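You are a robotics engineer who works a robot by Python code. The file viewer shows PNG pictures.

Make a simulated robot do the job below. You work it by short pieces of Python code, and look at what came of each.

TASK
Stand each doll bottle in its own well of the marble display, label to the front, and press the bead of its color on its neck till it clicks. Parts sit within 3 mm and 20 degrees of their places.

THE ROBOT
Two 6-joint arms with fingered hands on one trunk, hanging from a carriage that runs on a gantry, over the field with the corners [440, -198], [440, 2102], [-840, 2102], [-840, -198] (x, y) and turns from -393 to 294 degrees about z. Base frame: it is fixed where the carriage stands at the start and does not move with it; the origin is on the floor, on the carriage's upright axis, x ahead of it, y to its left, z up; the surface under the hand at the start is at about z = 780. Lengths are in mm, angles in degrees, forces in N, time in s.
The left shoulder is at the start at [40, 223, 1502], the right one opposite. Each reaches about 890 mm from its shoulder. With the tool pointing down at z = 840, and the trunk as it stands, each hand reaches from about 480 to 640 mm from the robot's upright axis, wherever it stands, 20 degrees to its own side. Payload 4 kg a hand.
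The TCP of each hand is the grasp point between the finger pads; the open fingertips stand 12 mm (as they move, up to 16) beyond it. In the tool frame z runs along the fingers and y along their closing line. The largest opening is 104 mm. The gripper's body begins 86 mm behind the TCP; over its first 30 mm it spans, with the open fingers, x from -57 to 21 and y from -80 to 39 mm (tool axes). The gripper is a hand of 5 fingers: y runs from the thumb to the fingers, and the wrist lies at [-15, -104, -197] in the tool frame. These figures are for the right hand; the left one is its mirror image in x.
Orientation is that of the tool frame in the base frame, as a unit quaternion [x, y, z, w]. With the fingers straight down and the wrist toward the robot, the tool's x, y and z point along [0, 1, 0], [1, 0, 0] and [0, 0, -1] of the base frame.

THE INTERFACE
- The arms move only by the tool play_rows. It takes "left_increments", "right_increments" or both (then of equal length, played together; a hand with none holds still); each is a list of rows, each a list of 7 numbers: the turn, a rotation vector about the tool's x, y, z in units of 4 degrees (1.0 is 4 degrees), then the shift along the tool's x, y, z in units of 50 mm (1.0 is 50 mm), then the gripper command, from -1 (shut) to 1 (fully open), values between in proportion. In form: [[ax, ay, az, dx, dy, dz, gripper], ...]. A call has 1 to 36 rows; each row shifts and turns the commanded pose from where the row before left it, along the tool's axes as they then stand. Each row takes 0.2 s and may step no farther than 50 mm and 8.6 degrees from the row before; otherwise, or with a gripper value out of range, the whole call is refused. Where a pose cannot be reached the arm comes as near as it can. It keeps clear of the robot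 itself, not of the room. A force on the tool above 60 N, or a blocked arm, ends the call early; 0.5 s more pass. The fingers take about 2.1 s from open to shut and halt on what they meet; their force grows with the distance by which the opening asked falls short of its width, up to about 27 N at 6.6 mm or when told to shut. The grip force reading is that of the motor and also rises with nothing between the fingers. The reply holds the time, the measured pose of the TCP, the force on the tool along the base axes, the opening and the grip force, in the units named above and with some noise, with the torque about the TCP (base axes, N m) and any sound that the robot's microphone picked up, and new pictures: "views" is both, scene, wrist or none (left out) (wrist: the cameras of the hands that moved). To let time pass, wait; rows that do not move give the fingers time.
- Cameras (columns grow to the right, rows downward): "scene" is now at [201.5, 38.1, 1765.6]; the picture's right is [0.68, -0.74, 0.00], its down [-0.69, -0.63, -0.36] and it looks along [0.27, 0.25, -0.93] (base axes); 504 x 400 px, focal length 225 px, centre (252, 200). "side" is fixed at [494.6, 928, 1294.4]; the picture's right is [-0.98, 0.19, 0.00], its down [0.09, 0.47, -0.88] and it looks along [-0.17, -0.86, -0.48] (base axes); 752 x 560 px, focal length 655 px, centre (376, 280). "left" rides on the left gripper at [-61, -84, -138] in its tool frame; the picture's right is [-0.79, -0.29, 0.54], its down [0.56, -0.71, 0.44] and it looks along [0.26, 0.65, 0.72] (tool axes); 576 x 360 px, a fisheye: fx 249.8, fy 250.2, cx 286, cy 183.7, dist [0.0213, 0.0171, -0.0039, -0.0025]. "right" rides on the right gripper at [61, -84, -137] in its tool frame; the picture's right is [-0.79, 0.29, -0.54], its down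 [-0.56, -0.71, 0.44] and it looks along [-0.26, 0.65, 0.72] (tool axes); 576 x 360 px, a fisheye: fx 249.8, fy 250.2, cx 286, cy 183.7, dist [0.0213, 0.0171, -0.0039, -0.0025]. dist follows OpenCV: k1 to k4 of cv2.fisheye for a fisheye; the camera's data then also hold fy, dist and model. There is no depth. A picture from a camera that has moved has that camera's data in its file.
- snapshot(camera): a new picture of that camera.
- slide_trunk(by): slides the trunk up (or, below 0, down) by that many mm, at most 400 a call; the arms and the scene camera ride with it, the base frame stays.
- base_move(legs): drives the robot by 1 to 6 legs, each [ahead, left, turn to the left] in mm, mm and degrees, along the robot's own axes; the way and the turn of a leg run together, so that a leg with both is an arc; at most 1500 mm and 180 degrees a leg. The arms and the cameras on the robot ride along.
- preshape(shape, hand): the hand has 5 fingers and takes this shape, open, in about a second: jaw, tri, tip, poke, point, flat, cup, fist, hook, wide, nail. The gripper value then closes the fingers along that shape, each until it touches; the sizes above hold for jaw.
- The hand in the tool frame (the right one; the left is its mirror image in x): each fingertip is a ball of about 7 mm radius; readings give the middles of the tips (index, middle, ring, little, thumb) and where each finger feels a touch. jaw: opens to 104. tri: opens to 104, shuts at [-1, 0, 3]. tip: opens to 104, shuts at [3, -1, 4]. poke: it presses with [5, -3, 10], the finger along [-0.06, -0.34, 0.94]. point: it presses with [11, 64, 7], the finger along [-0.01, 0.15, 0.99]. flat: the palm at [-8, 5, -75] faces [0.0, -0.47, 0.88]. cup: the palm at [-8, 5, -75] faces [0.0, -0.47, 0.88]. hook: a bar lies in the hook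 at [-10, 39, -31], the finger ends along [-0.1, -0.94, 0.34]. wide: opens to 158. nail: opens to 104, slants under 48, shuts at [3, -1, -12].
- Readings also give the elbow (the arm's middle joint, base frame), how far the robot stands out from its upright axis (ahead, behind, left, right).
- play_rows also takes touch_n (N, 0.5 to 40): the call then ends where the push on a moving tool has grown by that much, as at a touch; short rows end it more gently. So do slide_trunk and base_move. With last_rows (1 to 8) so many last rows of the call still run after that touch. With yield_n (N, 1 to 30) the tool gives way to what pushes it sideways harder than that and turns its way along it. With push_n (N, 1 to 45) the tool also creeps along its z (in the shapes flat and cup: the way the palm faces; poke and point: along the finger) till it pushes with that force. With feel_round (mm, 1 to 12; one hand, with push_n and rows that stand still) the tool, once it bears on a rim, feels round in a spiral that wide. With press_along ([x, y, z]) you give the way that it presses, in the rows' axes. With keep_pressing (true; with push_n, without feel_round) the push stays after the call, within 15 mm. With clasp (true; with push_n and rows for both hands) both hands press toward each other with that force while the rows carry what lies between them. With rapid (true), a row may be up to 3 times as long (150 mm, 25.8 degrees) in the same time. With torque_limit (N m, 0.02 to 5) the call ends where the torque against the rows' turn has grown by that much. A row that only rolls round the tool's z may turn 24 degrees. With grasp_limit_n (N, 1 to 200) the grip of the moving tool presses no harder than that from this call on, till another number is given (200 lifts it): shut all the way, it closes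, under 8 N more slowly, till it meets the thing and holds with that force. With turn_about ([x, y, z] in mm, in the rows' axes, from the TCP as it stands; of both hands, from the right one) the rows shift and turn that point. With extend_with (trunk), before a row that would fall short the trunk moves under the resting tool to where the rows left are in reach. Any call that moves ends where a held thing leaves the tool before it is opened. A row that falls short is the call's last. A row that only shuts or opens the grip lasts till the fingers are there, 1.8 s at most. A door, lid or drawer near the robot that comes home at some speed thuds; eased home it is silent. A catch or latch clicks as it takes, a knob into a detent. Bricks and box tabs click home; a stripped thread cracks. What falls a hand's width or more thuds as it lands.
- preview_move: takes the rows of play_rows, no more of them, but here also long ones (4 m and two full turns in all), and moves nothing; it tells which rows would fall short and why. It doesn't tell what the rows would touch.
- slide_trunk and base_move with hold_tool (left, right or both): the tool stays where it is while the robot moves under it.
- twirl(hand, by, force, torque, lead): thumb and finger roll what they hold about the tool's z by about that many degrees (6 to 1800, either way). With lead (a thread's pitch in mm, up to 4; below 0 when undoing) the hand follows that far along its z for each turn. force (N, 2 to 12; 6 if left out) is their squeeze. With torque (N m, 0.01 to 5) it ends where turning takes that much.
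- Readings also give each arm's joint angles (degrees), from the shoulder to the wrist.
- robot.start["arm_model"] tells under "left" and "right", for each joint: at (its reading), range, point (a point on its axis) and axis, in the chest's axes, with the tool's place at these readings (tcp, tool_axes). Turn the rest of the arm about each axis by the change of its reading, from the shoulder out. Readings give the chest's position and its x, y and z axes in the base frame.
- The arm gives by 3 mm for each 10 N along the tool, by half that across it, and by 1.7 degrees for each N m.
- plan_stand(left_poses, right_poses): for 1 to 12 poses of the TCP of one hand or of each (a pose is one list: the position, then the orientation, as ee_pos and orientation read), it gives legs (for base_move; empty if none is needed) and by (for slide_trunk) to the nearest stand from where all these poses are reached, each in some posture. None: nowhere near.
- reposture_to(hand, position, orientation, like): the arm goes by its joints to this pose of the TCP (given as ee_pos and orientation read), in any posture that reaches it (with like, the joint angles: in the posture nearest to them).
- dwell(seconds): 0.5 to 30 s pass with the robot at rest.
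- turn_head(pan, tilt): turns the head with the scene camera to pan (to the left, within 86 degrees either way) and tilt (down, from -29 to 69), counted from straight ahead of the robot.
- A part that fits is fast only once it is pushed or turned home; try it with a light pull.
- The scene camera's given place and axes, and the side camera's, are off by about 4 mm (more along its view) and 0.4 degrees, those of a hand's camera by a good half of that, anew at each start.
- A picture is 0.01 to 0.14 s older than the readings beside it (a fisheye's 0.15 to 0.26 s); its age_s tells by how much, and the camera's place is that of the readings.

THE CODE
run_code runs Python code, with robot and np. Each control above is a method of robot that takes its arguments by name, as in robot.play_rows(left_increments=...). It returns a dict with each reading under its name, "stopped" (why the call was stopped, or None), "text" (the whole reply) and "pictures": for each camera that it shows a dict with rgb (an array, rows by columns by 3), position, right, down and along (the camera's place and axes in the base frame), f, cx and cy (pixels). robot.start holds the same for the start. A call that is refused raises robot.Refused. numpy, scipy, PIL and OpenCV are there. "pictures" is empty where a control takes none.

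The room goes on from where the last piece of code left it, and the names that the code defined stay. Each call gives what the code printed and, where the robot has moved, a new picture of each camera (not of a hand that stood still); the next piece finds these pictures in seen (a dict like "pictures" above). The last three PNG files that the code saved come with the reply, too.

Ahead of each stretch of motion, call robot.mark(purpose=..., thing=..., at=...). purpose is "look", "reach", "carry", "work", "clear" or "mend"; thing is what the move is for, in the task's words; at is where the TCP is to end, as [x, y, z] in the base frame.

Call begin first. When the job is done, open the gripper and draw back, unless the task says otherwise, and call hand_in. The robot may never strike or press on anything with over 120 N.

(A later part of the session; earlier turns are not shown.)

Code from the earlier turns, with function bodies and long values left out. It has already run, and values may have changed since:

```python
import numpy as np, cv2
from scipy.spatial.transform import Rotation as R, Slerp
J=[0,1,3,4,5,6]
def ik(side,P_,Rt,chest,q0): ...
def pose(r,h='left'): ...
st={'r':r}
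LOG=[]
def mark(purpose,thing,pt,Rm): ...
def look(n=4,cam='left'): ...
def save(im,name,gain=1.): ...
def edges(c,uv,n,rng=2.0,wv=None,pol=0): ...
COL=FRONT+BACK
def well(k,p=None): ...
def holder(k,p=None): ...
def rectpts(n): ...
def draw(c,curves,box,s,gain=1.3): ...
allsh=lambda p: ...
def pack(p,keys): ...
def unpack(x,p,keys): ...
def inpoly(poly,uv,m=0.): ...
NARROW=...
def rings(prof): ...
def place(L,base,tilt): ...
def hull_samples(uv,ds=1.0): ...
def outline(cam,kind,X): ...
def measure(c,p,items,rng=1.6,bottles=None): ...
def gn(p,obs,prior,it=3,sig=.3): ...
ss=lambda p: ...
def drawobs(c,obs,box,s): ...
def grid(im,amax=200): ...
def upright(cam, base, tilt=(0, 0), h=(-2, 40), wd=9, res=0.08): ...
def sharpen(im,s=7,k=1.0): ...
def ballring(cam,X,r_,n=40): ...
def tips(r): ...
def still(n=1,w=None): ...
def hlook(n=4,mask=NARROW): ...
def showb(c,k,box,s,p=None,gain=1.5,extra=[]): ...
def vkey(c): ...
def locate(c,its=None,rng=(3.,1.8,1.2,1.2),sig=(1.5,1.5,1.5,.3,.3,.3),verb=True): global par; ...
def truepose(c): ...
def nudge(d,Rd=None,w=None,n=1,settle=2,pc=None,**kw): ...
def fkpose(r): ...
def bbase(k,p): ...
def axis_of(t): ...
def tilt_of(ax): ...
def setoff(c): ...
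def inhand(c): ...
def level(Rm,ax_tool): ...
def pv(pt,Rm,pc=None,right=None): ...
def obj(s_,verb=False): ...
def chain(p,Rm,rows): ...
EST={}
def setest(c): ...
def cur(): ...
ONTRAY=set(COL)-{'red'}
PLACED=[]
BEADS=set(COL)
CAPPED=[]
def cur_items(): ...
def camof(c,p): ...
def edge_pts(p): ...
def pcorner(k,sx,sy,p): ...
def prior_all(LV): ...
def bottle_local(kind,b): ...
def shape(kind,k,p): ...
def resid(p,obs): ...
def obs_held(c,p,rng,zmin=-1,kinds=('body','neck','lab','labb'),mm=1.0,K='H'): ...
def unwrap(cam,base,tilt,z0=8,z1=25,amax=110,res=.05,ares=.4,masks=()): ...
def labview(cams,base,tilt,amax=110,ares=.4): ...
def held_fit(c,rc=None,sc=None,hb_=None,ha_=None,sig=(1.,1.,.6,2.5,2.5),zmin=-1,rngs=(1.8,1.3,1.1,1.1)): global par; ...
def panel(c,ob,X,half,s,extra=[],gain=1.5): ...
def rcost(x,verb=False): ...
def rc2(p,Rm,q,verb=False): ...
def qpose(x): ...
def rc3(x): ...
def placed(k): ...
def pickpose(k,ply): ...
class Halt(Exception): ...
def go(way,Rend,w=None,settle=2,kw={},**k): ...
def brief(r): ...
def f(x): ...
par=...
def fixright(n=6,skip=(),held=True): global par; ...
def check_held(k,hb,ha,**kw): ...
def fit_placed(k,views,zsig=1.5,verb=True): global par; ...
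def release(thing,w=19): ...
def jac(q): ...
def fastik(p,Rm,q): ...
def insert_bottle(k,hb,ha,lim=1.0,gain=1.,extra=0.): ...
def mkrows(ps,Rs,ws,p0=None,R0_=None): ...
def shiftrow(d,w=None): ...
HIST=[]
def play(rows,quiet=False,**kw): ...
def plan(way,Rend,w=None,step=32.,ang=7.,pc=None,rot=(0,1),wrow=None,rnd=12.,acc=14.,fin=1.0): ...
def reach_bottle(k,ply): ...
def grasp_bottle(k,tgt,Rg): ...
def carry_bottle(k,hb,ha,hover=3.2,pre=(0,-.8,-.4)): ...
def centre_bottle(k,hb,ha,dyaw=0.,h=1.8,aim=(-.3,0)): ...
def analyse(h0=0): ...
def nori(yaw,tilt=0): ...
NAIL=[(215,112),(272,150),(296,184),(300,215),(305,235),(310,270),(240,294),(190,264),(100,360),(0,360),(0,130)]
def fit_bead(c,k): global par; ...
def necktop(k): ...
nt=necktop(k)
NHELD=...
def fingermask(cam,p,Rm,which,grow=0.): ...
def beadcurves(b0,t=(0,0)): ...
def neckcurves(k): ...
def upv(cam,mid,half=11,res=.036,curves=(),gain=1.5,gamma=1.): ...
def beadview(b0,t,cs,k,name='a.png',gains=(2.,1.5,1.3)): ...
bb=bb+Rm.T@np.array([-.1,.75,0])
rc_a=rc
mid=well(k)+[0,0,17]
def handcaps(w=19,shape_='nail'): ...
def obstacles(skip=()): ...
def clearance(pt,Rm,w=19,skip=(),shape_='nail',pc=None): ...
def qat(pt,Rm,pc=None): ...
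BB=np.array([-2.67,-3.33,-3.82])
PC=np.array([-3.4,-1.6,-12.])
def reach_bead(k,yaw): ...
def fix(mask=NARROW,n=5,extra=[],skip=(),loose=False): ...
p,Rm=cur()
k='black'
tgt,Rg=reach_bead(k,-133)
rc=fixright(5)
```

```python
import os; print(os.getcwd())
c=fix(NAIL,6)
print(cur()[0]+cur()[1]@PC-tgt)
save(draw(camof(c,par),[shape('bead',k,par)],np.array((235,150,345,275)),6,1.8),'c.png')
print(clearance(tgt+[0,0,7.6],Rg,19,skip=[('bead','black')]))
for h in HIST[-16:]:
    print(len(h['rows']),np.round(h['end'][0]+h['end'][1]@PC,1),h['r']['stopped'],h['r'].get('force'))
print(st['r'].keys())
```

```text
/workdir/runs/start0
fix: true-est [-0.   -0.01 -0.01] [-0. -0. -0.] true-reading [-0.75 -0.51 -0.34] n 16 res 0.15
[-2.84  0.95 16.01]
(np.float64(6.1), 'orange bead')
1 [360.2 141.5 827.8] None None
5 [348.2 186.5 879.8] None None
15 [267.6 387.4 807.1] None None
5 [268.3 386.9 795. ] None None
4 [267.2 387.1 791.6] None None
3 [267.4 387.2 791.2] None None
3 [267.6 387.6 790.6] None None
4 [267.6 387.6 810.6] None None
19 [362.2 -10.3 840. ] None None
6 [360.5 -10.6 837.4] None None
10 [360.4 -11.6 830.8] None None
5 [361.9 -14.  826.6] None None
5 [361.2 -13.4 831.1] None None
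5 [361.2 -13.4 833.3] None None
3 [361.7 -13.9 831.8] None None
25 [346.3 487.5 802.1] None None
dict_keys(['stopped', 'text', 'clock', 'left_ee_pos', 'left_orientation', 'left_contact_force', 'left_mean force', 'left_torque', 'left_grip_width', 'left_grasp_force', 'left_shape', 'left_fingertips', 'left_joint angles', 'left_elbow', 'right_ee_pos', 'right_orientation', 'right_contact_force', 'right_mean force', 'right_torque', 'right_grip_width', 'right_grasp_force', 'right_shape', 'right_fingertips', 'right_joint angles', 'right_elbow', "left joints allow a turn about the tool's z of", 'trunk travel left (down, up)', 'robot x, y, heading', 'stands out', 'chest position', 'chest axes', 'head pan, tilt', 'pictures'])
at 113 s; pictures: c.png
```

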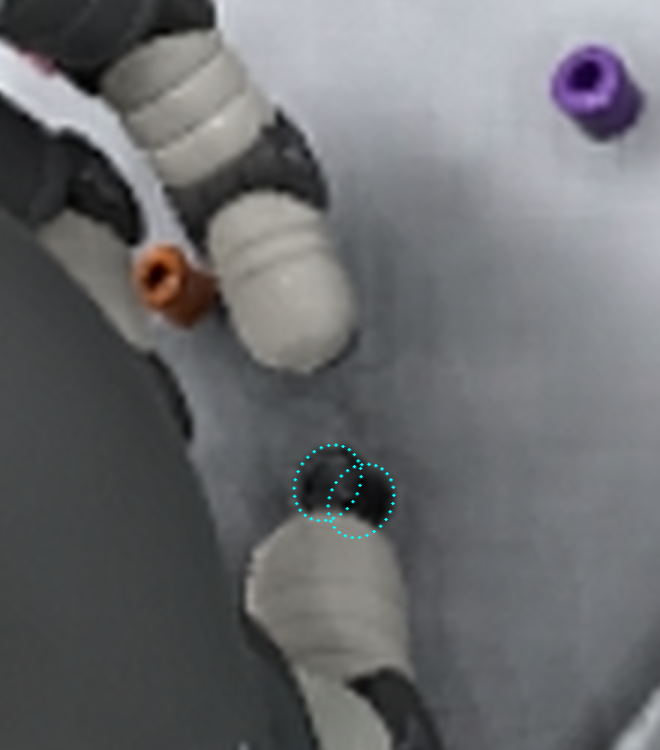

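```python
def grasp_bead(k,tgt,Rg):
    go([tgt+[0,0,11.]],Rg,step=6,fin=1.2,settle=1)
    r=play(still(4),push_n=3)
    if r['stopped']: raise Halt(r['stopped'])
    r=play(still(1)+still(6,0),push_n=3,grasp_limit_n=5)
    if r['stopped']: raise Halt(r['stopped'])
    return r
r=grasp_bead(k,tgt,Rg)
c=fix(NHELD,5,skip=[('bead',k)])
print(cur()[0]+cur()[1]@PC-tgt)
save(draw(camof(c,par),[shape('bead',k,par)],np.array((255,180,325,275)),7,1.8),'c.png')
```

```text
t 114.3 pinch [345.94 488.43 793.71] F [-0.5, 0.5, -0.1] w 18.0 gf 0.1 idx [ -6.6  16.2 -12.4] th [  0.2 -17.  -13. ] []
   rows 4 reading-est [-0.04 -0.43 -0.04]
t 115.3 pinch [347.04 488.63 790.21] F [-0.4, 0.6, 2.2] w 18.1 gf 0.1 idx [ -6.6  16.2 -12.4] th [  0.2 -17.  -13. ] ['left_mean force: [-0.11, -0.09, -0.1]', 'left_touch: [[-8.3, 15.5, -5.0], -, -, -, [-4.8, -12.7, -4.9]]']
t 117.4 pinch [345.64 488.83 790.11] F [-0.9, 0.2, 3.2] w 6.7 gf 5.6 idx [ -7.5   8.5 -13.3] th [  0.  -11.1 -14.2] ['left_mean force: [-0.42, -0.47, 2.71]', 'left_touch: [[-6.2, 4.9, -10.2], -, -, -, [-3.3, -5.2, -11.8]]']
fix: true-est [ 0.15 -0.05 -0.24] [0.02 0.32 0.17] true-reading [ 0.35  0.15 -0.24] n 16 res 0.19
[0.07 0.11 7.13]
at 117 s; pictures: scene, left, side, c.png
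```

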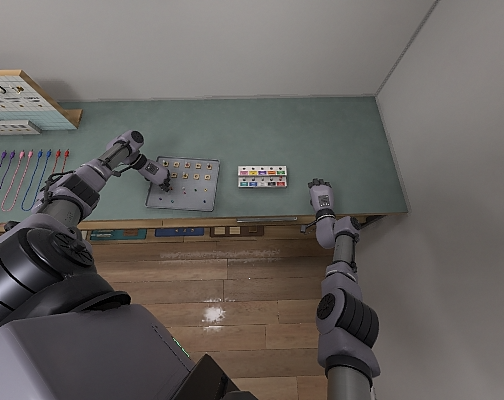

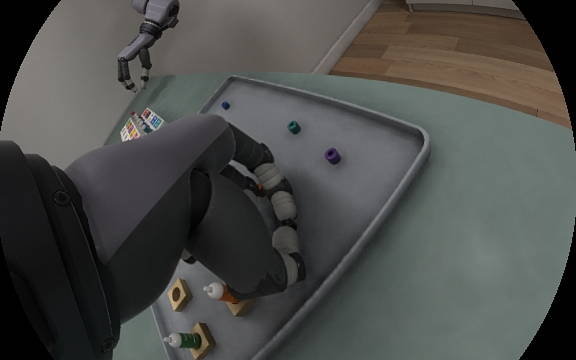

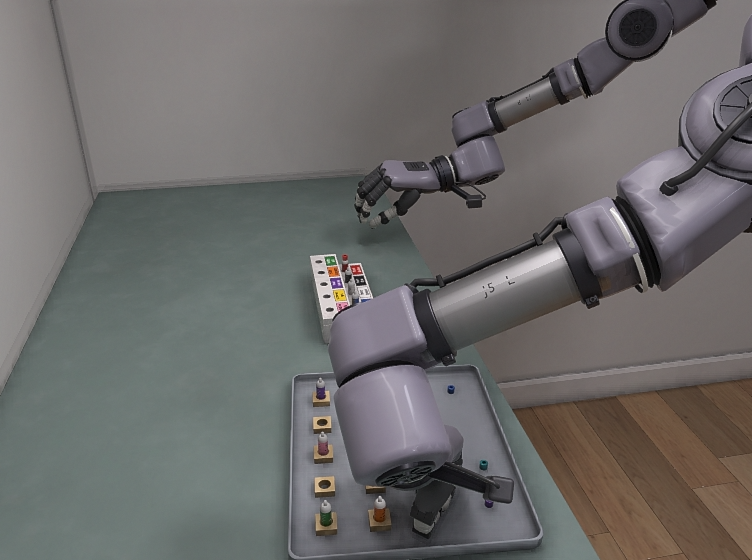

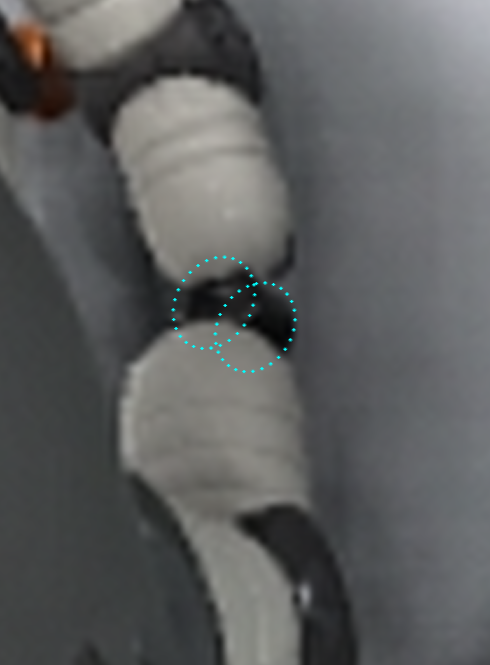

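```python
for h in HIST[-16:]:
    r_=h['r']; print(r_['clock'],len(h['rows']),r_['left_grip_width'],r_['left_grasp_force'],np.array(r_['left_fingertips'])[[0,4]].tolist(),[l for l in r_['text'].split('\n') if 'left_touch' in l])
r_=c['state']; print(r_['left_grip_width'], r_['clock'])
print(BB)
```

```text
90.8 5 18.6 0.0 [[-6.7, 15.5, -11.5], [-0.7, -17.8, -12.8]] []
91.9 4 19.1 0.1 [[-6.7, 15.5, -11.5], [-0.7, -17.8, -12.8]] ['left_touch: [-, -, -, -, [-4.5, -13.5, -5.7]]']
93.0 3 9.2 0.0 [[-6.7, 8.8, -12.0], [-1.0, -12.2, -13.3]] ['left_touch: [[-5.9, 6.9, -7.1], -, -, -, [-4.9, -6.8, -8.1]]']
94.2 3 4.6 4.7 [[-6.9, 6.4, -12.0], [0.0, -12.3, -14.0]] ['left_touch: [[-4.9, 3.1, -8.6], -, -, -, [-3.9, -7.6, -10.2]]']
95.3 4 4.4 4.7 [[-6.9, 6.4, -12.0], [0.0, -12.3, -14.0]] ['left_touch: [[-3.3, 2.1, -10.9], -, -, -, [-2.6, -5.8, -11.8]]']
99.2 19 3.9 5.0 [[-6.9, 6.4, -12.0], [0.0, -12.3, -14.0]] ['left_touch: [[-5.3, 2.0, -11.4], -, -, -, [-1.9, -6.0, -13.4]]']
100.5 6 3.9 4.9 [[-6.9, 6.4, -12.0], [0.0, -12.3, -14.0]] ['left_touch: [[-4.7, 2.5, -11.7], -, -, -, [-2.0, -6.6, -12.3]]']
102.7 10 3.9 4.7 [[-6.9, 6.4, -12.0], [0.0, -12.3, -14.0]] ['left_touch: [[-5.2, 2.0, -12.0], -, -, -, [-1.4, -5.3, -12.5]]']
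103.9 5 5.3 9.9 [[-6.1, 5.6, -13.1], [-0.1, -10.2, -13.4]] ['left_touch: [[-4.2, 2.2, -9.4], -, -, -, [-2.1, -6.2, -8.0]]']
105.0 5 3.7 10.2 [[-6.1, 5.6, -13.1], [-0.1, -10.2, -13.4]] ['left_touch: [[-4.1, 1.9, -9.7], -, -, -, [-1.9, -6.5, -9.7]]']
106.1 5 3.7 9.6 [[-6.7, 6.2, -12.0], [0.4, -10.8, -13.0]] ['left_touch: [[-4.5, 1.9, -9.9], -, -, -, [-1.2, -6.0, -11.8]]']
108.0 3 14.5 0.0 [[-7.3, 13.8, -11.9], [-0.5, -16.6, -12.8]] []
113.1 25 18.0 0.0 [[-6.6, 16.2, -12.4], [0.2, -17.0, -13.0]] []
114.3 4 18.0 0.1 [[-6.6, 16.2, -12.4], [0.2, -17.0, -13.0]] []
115.3 4 18.1 0.1 [[-6.6, 16.2, -12.4], [0.2, -17.0, -13.0]] ['left_touch: [[-8.3, 15.5, -5.0], -, -, -, [-4.8, -12.7, -4.9]]']
117.4 7 6.7 5.6 [[-7.5, 8.5, -13.3], [0.0, -11.1, -14.2]] ['left_touch: [[-6.2, 4.9, -10.2], -, -, -, [-3.3, -5.2, -11.8]]']
6.7 117.4
[-2.67 -3.33 -3.82]
at 117 s; pictures: none, as the robot has not moved
```

```python
BEADS.discard(k)
nt=necktop(k); Rp=nori(-68)
mark("carry",k+" bead",nt+[0,0,8],Rp)
r=play([shiftrow((0,0,4)),shiftrow((0,0,8)),shiftrow((0,0,8))]+still(1))
c=fix(NHELD,6)
p,Rm=cur()
cam=camof(c,par)
b0=p+Rm@BB
im=np.hstack([upv(cam,b0+[0,0,3],curves=cv_,gain=2.5,gamma=.8) for cv_ in (beadcurves(b0),())])
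save(im,'a.png')
```

```text
t 118.5 pinch [347.74 487.5  809.22] F [0.0, -0.3, -0.5] w 6.4 gf 4.7 idx [ -7.5   8.5 -13.3] th [  0.  -11.1 -14.2] ['left_touch: [[-5.1, 2.5, -12.9], -, -, -, [-2.4, -5.9, -14.8]]']
fix: true-est [ 0.48  0.13 -2.14] [ 0.18 -0.09 -0.05] true-reading [-1.27  1.58 -1.47] n 14 res 0.13
at 118 s; pictures: scene, left, side, a.png
```

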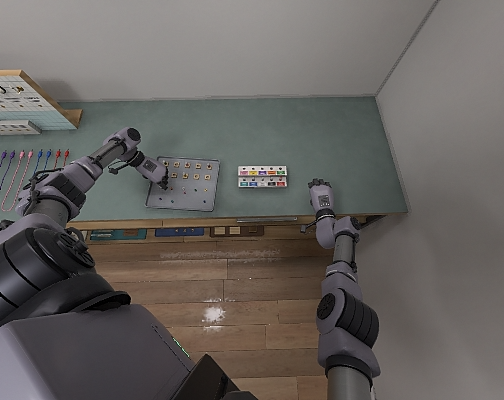

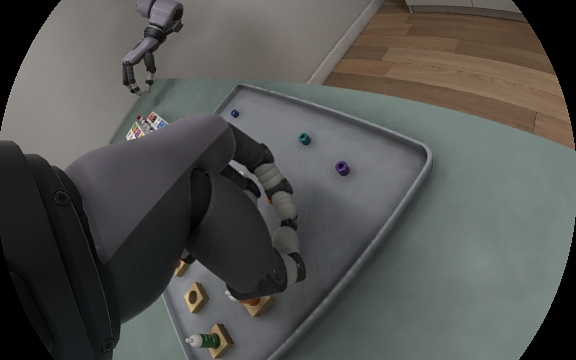

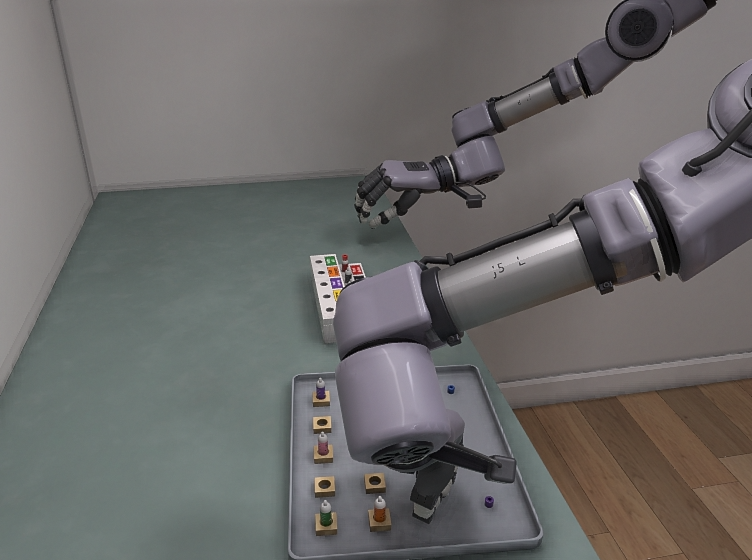

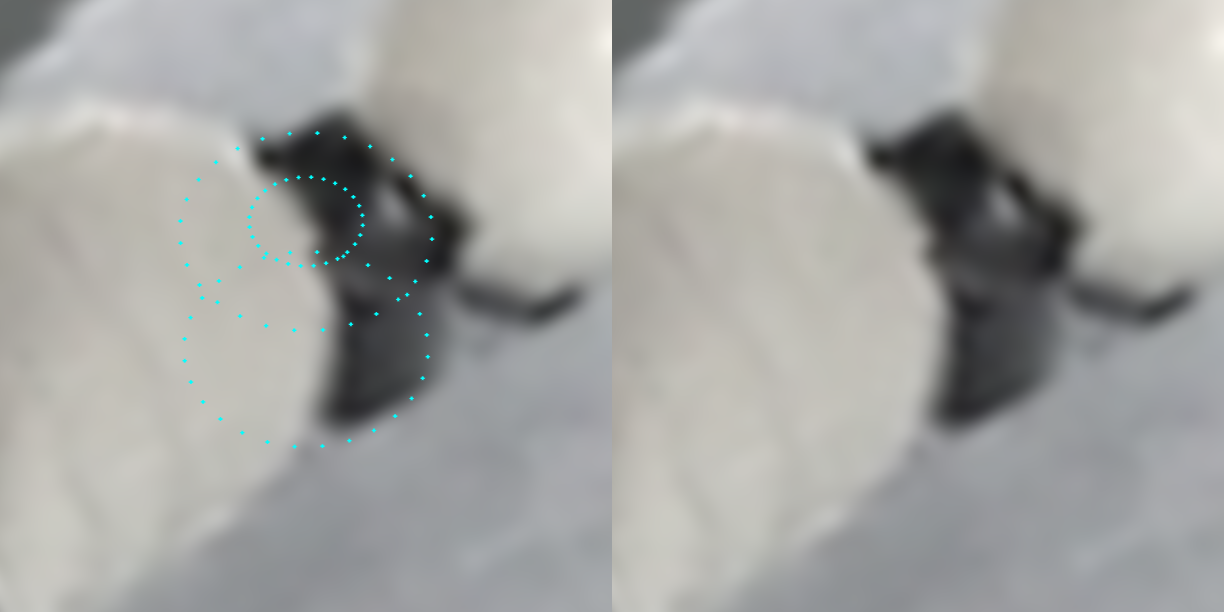

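```python
def pathclear(rows,w,skip=(),shape_='nail'):
    p,Rm=cur(); out=[]
    for r_ in rows:
        p,Rm=chain(p,Rm,[r_]); out.append(clearance(p+Rm@PC,Rm,w,skip,shape_))
    return out
def carry_bead(k,bb,yaw=-68,pre=(-1.2,0,0),hover=5.,dry=False):
    nt=necktop(k); Rp=nori(yaw); p,Rm=cur(); b0=p+Rm@bb
    top=max(nt[2]+26,842)
    way=[np.r_[b0[:2],top-6],np.r_[nt[:2]+pre[:2],top+2],nt+pre+[0,0,hover]]
    kw=dict(pc=bb,rot=(.12,.85),rnd=14,step=45,fin=.8)
    cl=pathclear(plan(way,Rp,**kw),5,[('bottle',k)]); print('clear',min(cl,key=lambda x:x[0]),cl[-1])
    if dry: return
    if min(x[0] for x in cl)<2: raise Halt('clearance')
    go(way,Rp,settle=3,**kw)
def check_bead(k,bb,t=(0,0),gains=(2.,1.5,1.3)):
    c=fix(NHELD,6); rc=fixright(6); sc=look(6,'side')
    p,Rm=cur(); b0=p+Rm@bb; print('bead bottom - neck top',b0-necktop(k))
    beadview(b0,t,(c,rc,sc),k,gains=gains)
    return c,rc,sc
bb=BB+[0,.3,-.3]
carry_bead(k,bb)
cs=check_bead(k,bb)
```

```text
clear (np.float64(11.9), 'red top') (np.float64(11.9), 'red top')
t 123.5 pinch [362.83  24.1  841.11] F [-0.5, 0.1, -0.4] w 5.3 gf 4.9 idx [ -7.1   8.  -11.7] th [ -1.2 -11.  -13.8] ['left_mean force: [-0.01, 0.12, -0.37]', 'left_touch: [[-4.4, 2.9, -13.5], -, -, -, [-3.2, -5.3, -12.8]]']
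   rows 25 reading-est [ 1.87 -1.28  2.72]
fix: true-est [ 2.94 -1.29  1.72] [-0.12  0.05 -0.23] true-reading [ 1.07 -0.01 -1.  ] n 13 res 0.3
right cam moved [-0.01 -0.12  0.04 -0.   -0.    0.01] 0.2
bead bottom - neck top [ 1.74 -1.27  6.72]
at 124 s; pictures: scene, left, side, a.png
```

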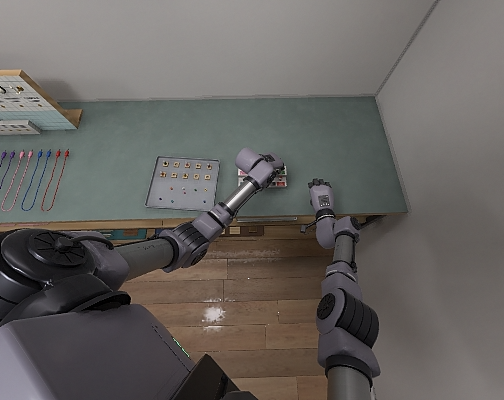

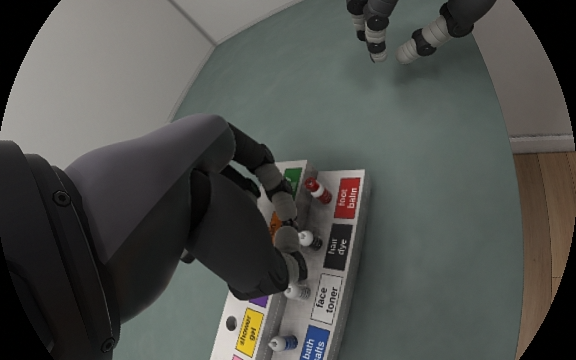

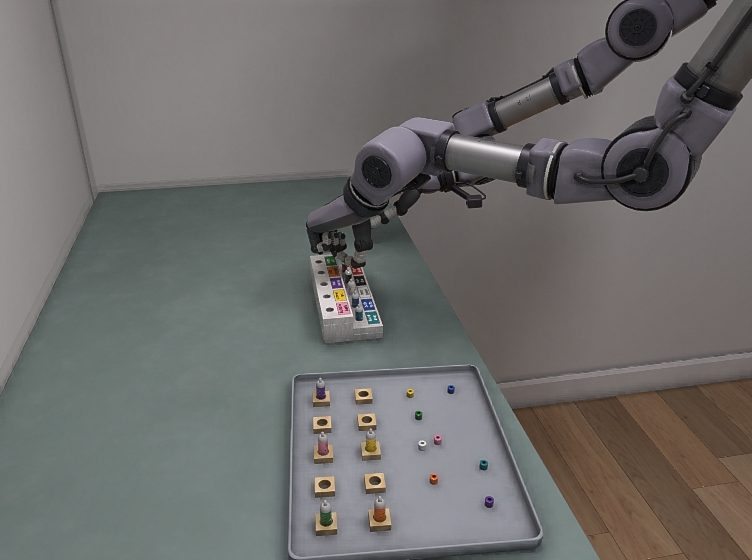

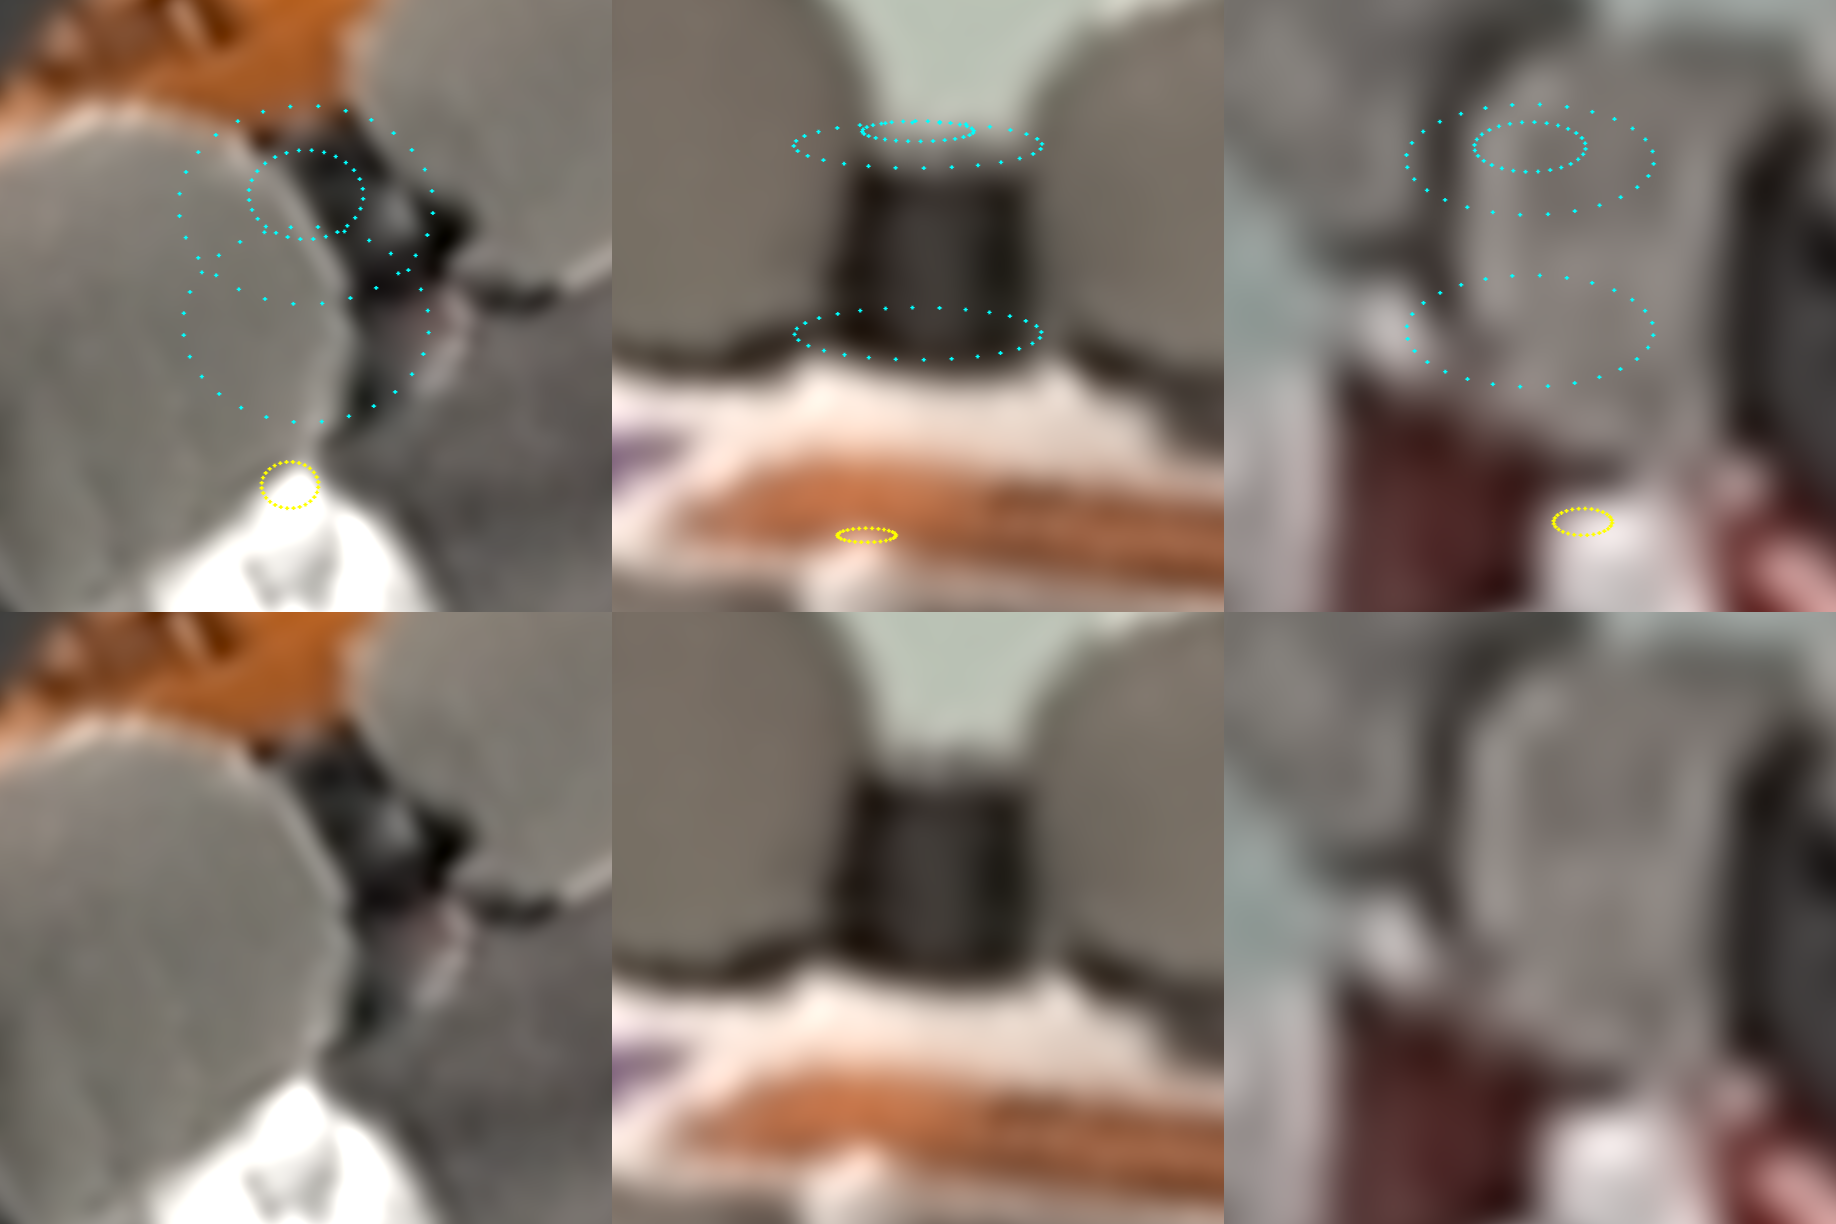

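```python
def rtof(c,mid):
    v=camof(c,par)['position']-mid; v/=np.linalg.norm(v); rt=np.cross([0,0,1.],v); rt/=np.linalg.norm(rt); return rt,np.cross(v,rt),v
p,Rm=cur(); b0=p+Rm@bb
for x in cs: print(rtof(x,b0))
def adj(b0,cs,dh,dr,dz=0.):
    A_=np.array([rtof(cs[0],b0)[0],rtof(cs[1],b0)[0],[0,0,1.]]); return b0+np.linalg.solve(A_,[dh,dr,dz])
b1=adj(b0,cs,.45,.9,-.3); print(b1-b0)
def beadview2(b0,t,cs,k,gains=(2.5,1.8),half=9):
    cu=beadcurves(b0,t)+[shape('neck',k,par)[-28:]]
    rows_=[np.hstack([upv(camof(x,par),b0+[0,0,1.],half=half,res=.03,curves=cv_,gain=g_,gamma=.75) for x,g_ in zip(cs,gains)]) for cv_ in (cu,())]
    save(np.vstack(rows_),'a.png')
beadview2(b1,(0,0),cs,k)
```

```text
(array([-0.34, -0.94,  0.  ]), array([ 0.75, -0.27,  0.6 ]), array([-0.57,  0.21,  0.8 ]))
(array([ 0.39, -0.92,  0.  ]), array([0.2 , 0.08, 0.98]), array([-0.9 , -0.38,  0.21]))
(array([-0.99,  0.14,  0.  ]), array([-0.07, -0.45,  0.89]), array([0.13, 0.88, 0.45]))
[ 0.63 -0.71 -0.3 ]
at 124 s; pictures: a.png
```

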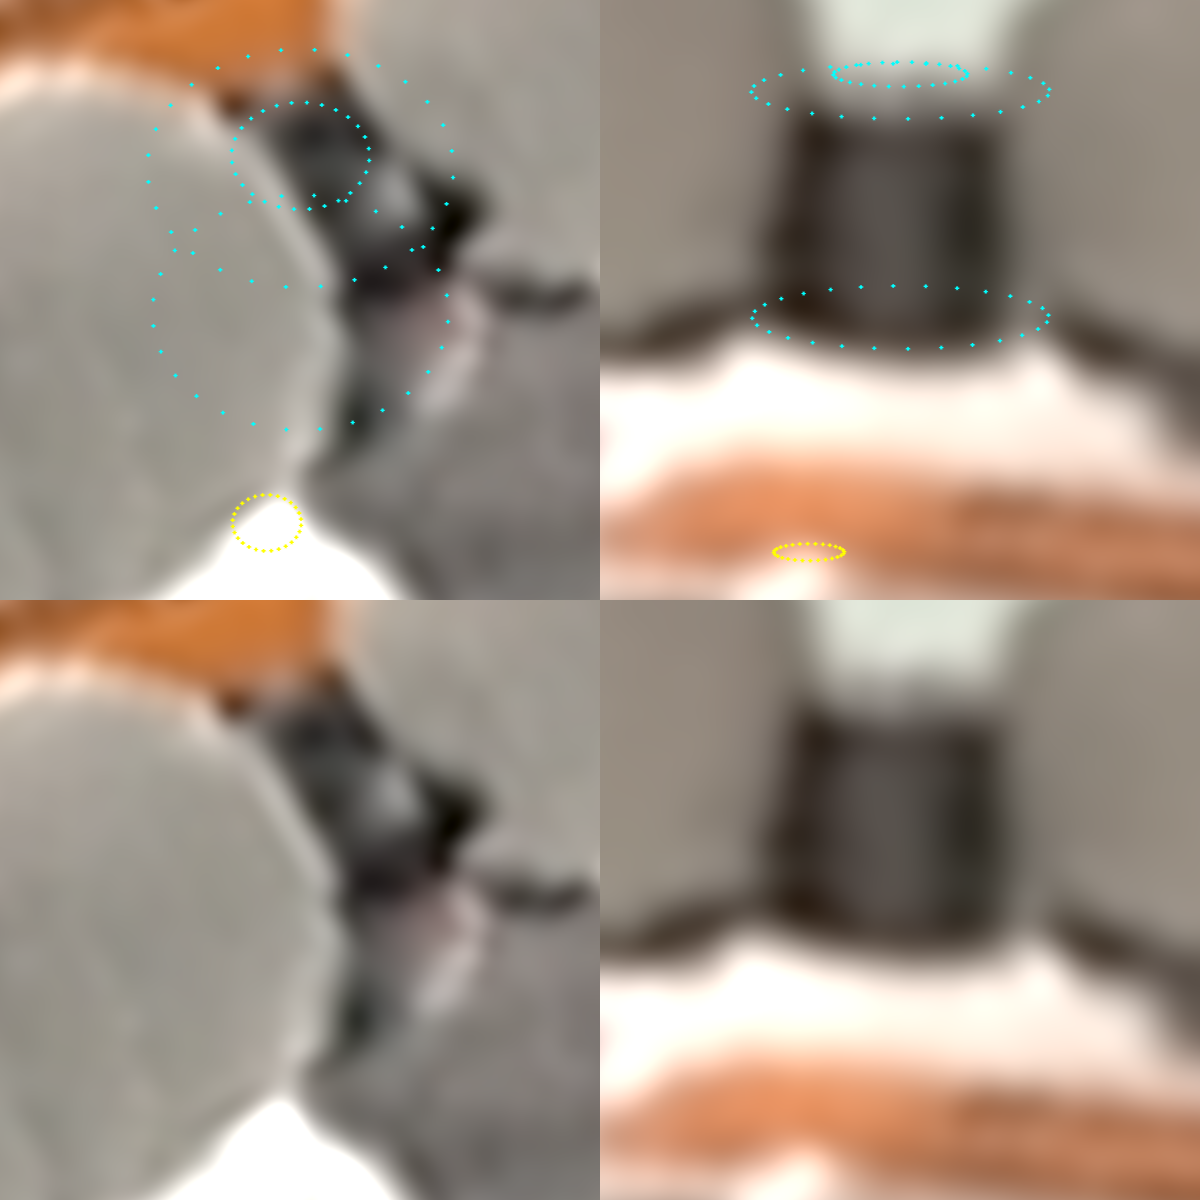

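```python
b1=adj(b0,cs,1.4,.9,-.3); bb=Rm.T@(b1-p); print(bb,b1-necktop(k))
def centre_bead(k,bb,h=1.6,aim=(0,0),Rp=None):
    p,Rm=cur(); go([necktop(k)+[*aim,h]],Rm if Rp is None else Rp,pc=bb,ang=3,step=2.5,fin=.5,settle=3)
    c=fix(NHELD,6); rc=fixright(6); p,Rm=cur(); b0=p+Rm@bb; print('bead bottom - neck top',b0-necktop(k))
    beadview2(b0,(0,0),(c,rc),k); return c,rc
cs=centre_bead(k,bb)
```

```text
[-3.93 -2.4  -3.82] [ 1.1  -2.52  6.42]
t 125.0 pinch [359.03  28.4  835.31] F [-0.7, 0.6, -0.2] w 5.1 gf 4.7 idx [ -6.5   7.3 -11.5] th [ -0.1 -11.2 -14.4] ['left_mean force: [-0.47, -0.1, -0.07]', 'left_touch: [[-5.2, 2.0, -11.3], -, -, -, [-2.0, -5.3, -12.6]]']
   rows 7 reading-est [-3.77  1.79  0.02]
fix: true-est [-1.03  0.2  -0.67] [ 0.02 -0.02  0.01] true-reading [ 2.74 -1.58 -0.69] n 13 res 0.3
right cam moved [-0.06  0.04  0.04  0.    0.01 -0.  ] 0.2
bead bottom - neck top [-1.04  0.2   0.93]
at 125 s; pictures: scene, left, side, a.png
```

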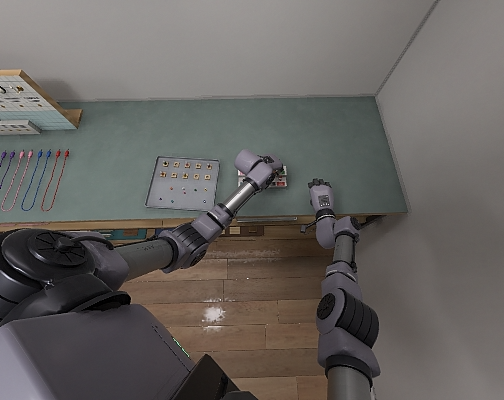

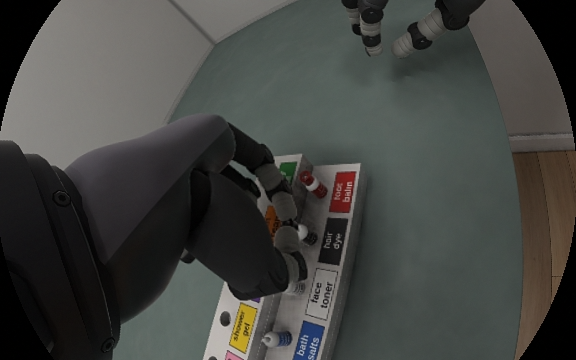

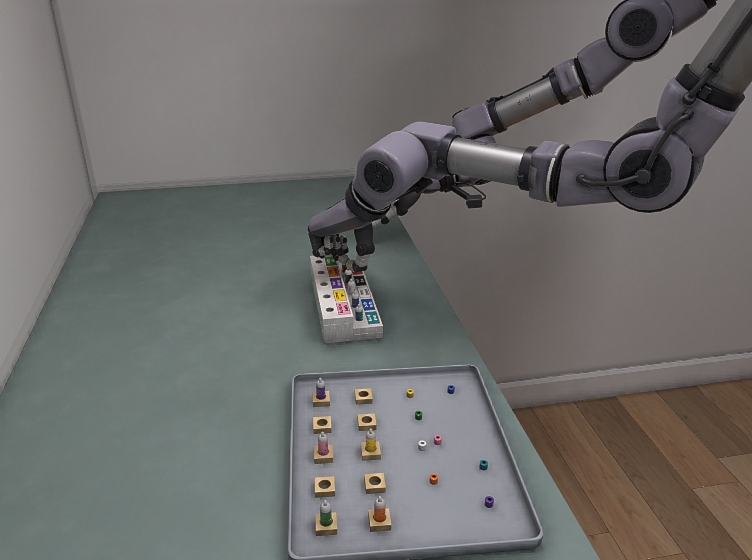

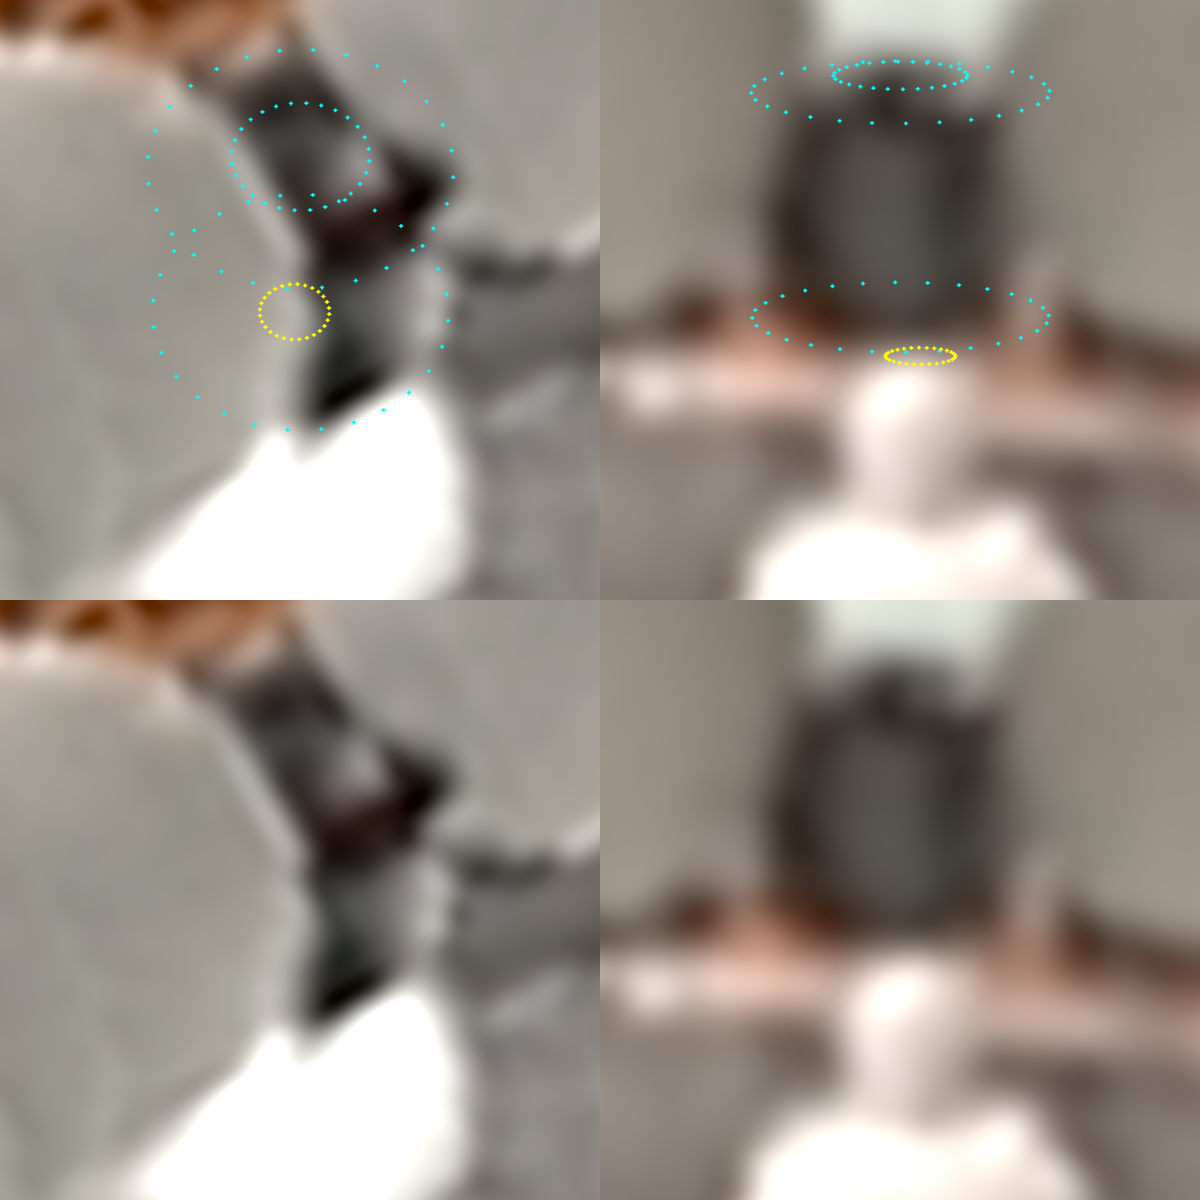

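```python
def slide_bead(k,bb,d=(0,0),depth=4.6):
    p,Rm=cur(); h=(p+Rm@bb-necktop(k))[2]; L=h+depth-.4; n=int(np.ceil(L/1.0))
    mark("work",k+" bead",necktop(k)+[0,0,3.],Rm)
    r=play([shiftrow((d[0],d[1],-.4))]+[shiftrow((0,0,-L/n))]*n+still(1),touch_n=2)
    print(r['stopped'])
    c=fix(NHELD,5); rc=fixright(5); p,Rm=cur(); b0=p+Rm@bb; print('bead bottom - neck top',b0-necktop(k))
    beadview2(b0,(0,0),(c,rc),k); return c,rc
cs=slide_bead(k,bb,(.6,-.1))
```

```text
t 126.9 pinch [361.73  28.2  830.31] F [-0.5, -0.5, 1.3] w 4.8 gf 4.8 idx [ -6.5   7.3 -11.5] th [ -0.1 -11.2 -14.4] ['left_touch: [[-5.3, 1.8, -11.6], -, -, -, [-2.2, -6.0, -12.4]]']
None
fix: true-est [-0.23 -0.06  0.47] [-0.13  0.07 -0.03] true-reading [ 0.41 -1.55 -0.75] n 12 res 0.27
right cam moved [-0.09  0.02 -0.07  0.01  0.01 -0.  ] 0.2
bead bottom - neck top [-0.66  0.05 -4.13]
at 127 s; pictures: scene, left, side, a.png
```

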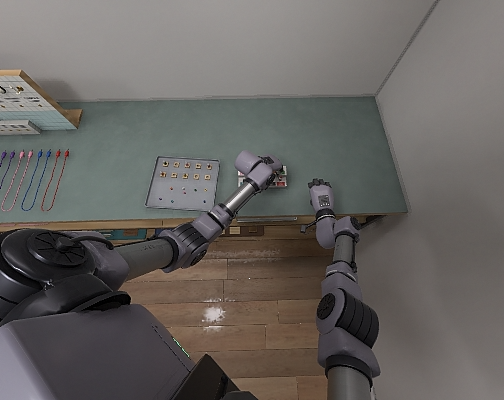

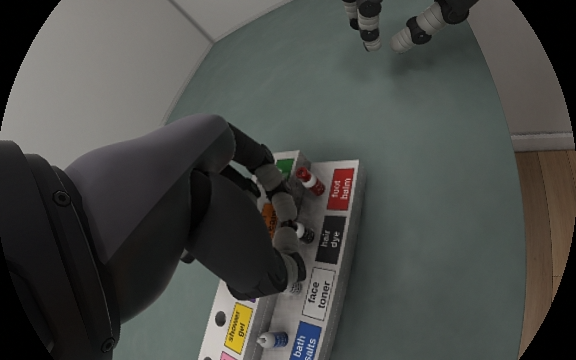

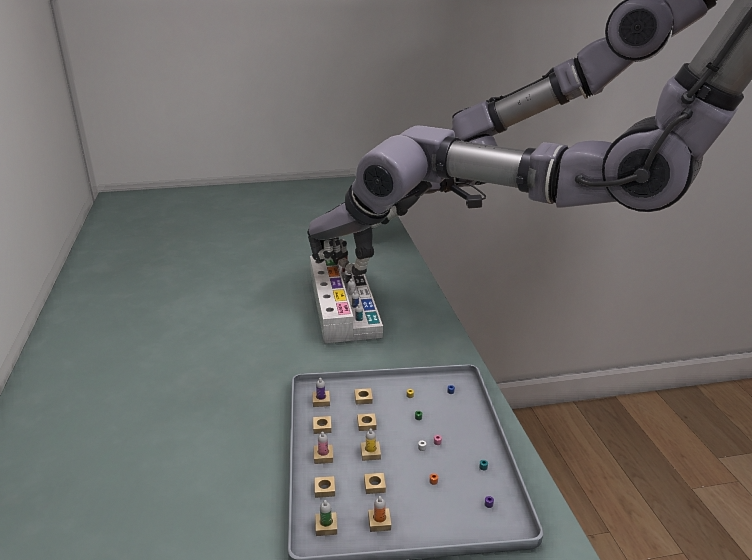

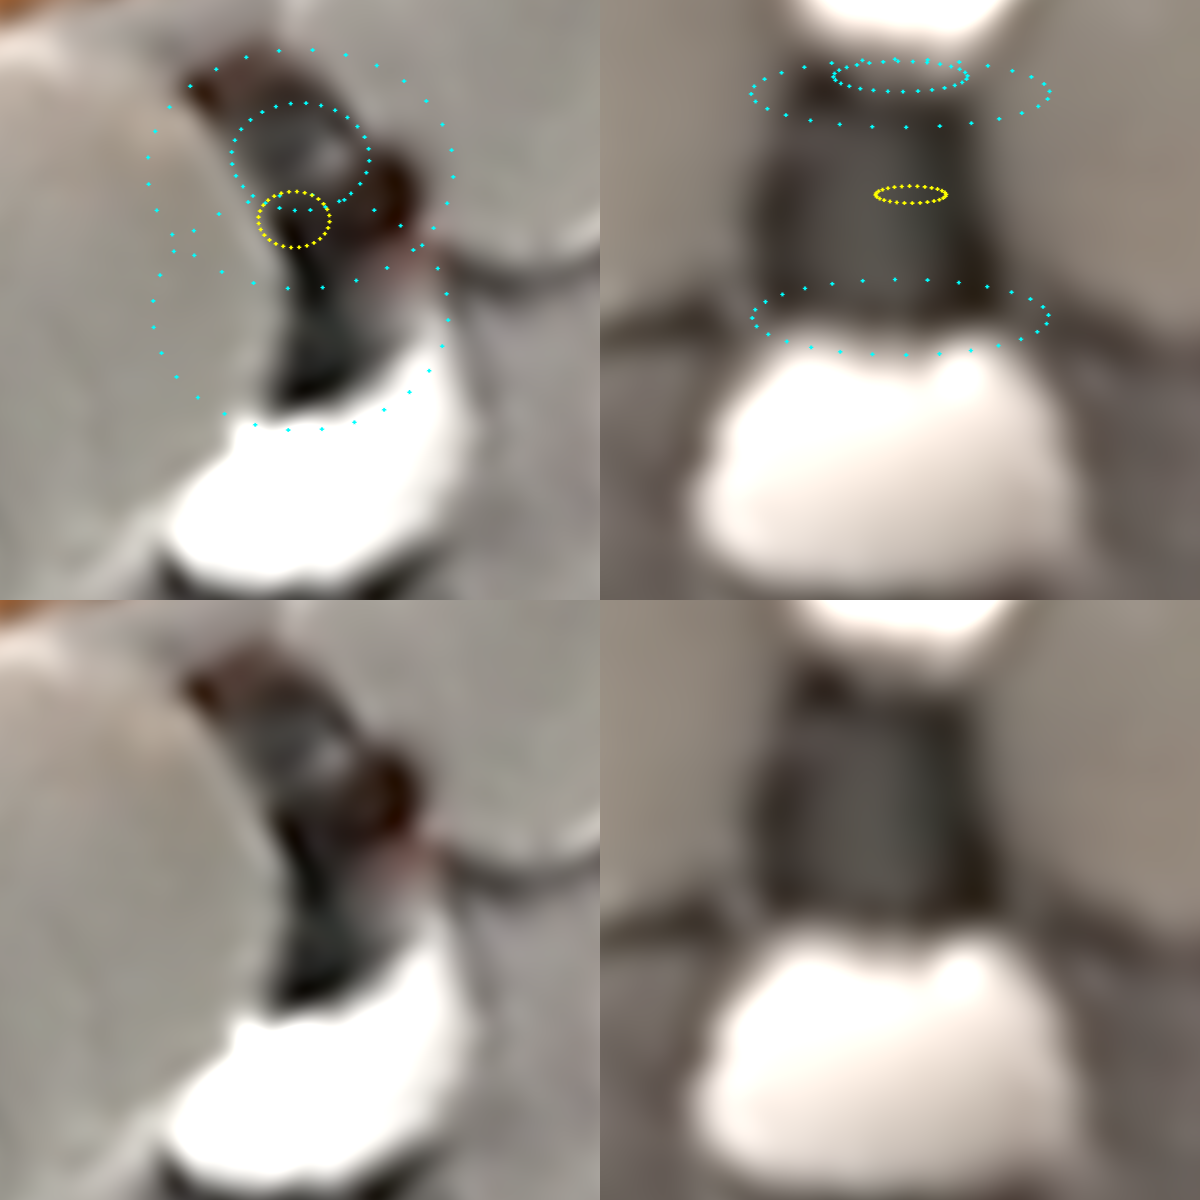

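```python
def press_bead(k,bb,f=8):
    r=play(still(5,0),push_n=f,grasp_limit_n=10)
    heard=[l for l in r['text'].split('\n') if 'heard' in l]; print(heard,r['stopped'])
    c=fix(NHELD,5); rc=fixright(5); p,Rm=cur(); b0=p+Rm@bb; print('bead bottom - neck top',b0-necktop(k))
    beadview2(b0,(0,0),(c,rc),k); return c,rc,bool(heard)
*cs,ok=press_bead(k,bb)
for rows_,kw_,r_ in LOG[-16:-8]: print(np.round(np.array(rows_)[:,3:6]*50,1).tolist() if len(rows_)<8 else len(rows_),kw_,r_['left_contact_force'])
```

```text
t 128.3 pinch [362.91  24.55 827.5 ] F [-1.0, 0.8, 9.4] w 5.3 gf 10.0 idx [ -6.3   7.1 -13.2] th [  0.  -10.2 -14.8] ['left_mean force: [-0.98, 0.67, 6.08]', 'left_touch: [[-4.9, 2.4, -11.8], -, -, -, [-2.3, -4.7, -9.3]]', 'heard: snap']
['heard: snap'] None
fix: true-est [ 0.73  0.78 -0.02] [-0.07 -0.07  0.01] true-reading [ 0.93  0.98 -0.02] n 12 res 0.28
right cam moved [ 0.09 -0.12  0.26 -0.   -0.01 -0.  ] 0.19
bead bottom - neck top [ 1.05 -1.12 -6.21]
19 {} [-0.2, 0.2, -0.1]
[[-0.9, -0.4, 1.4], [-0.5, -0.2, 0.8], [-0.2, -0.1, 0.4], [0.0, 0.0, 0.0], [0.0, 0.0, 0.0], [0.0, 0.0, 0.0]] {} [0.3, 0.9, -0.4]
10 {'touch_n': 2} [0.2, -0.3, 0.9]
[[0.0, 0.0, 0.0], [0.0, 0.0, 0.0], [0.0, 0.0, 0.0], [0.0, 0.0, 0.0], [0.0, 0.0, 0.0]] {'push_n': 8, 'grasp_limit_n': 10} [-2.0, 0.5, 8.6]
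[[-0.2, -0.6, -2.5], [-0.0, -0.3, -2.0], [0.0, 0.0, 0.0], [0.0, 0.0, 0.0], [0.0, 0.0, 0.0]] {} [0.0, -0.3, 0.5]
[[0.0, 0.0, -1.2], [0.0, 0.0, -1.0], [0.0, 0.0, 0.0], [0.0, 0.0, 0.0], [0.0, 0.0, 0.0]] {} [0.0, -1.4, -0.4]
[[0.1, 0.6, 0.9], [0.0, 0.1, 0.6], [0.0, 0.0, 0.0]] {} [0.3, 0.6, -0.3]
25 {} [0.5, -0.1, 0.2]
at 128 s; pictures: scene, side, a.png
```

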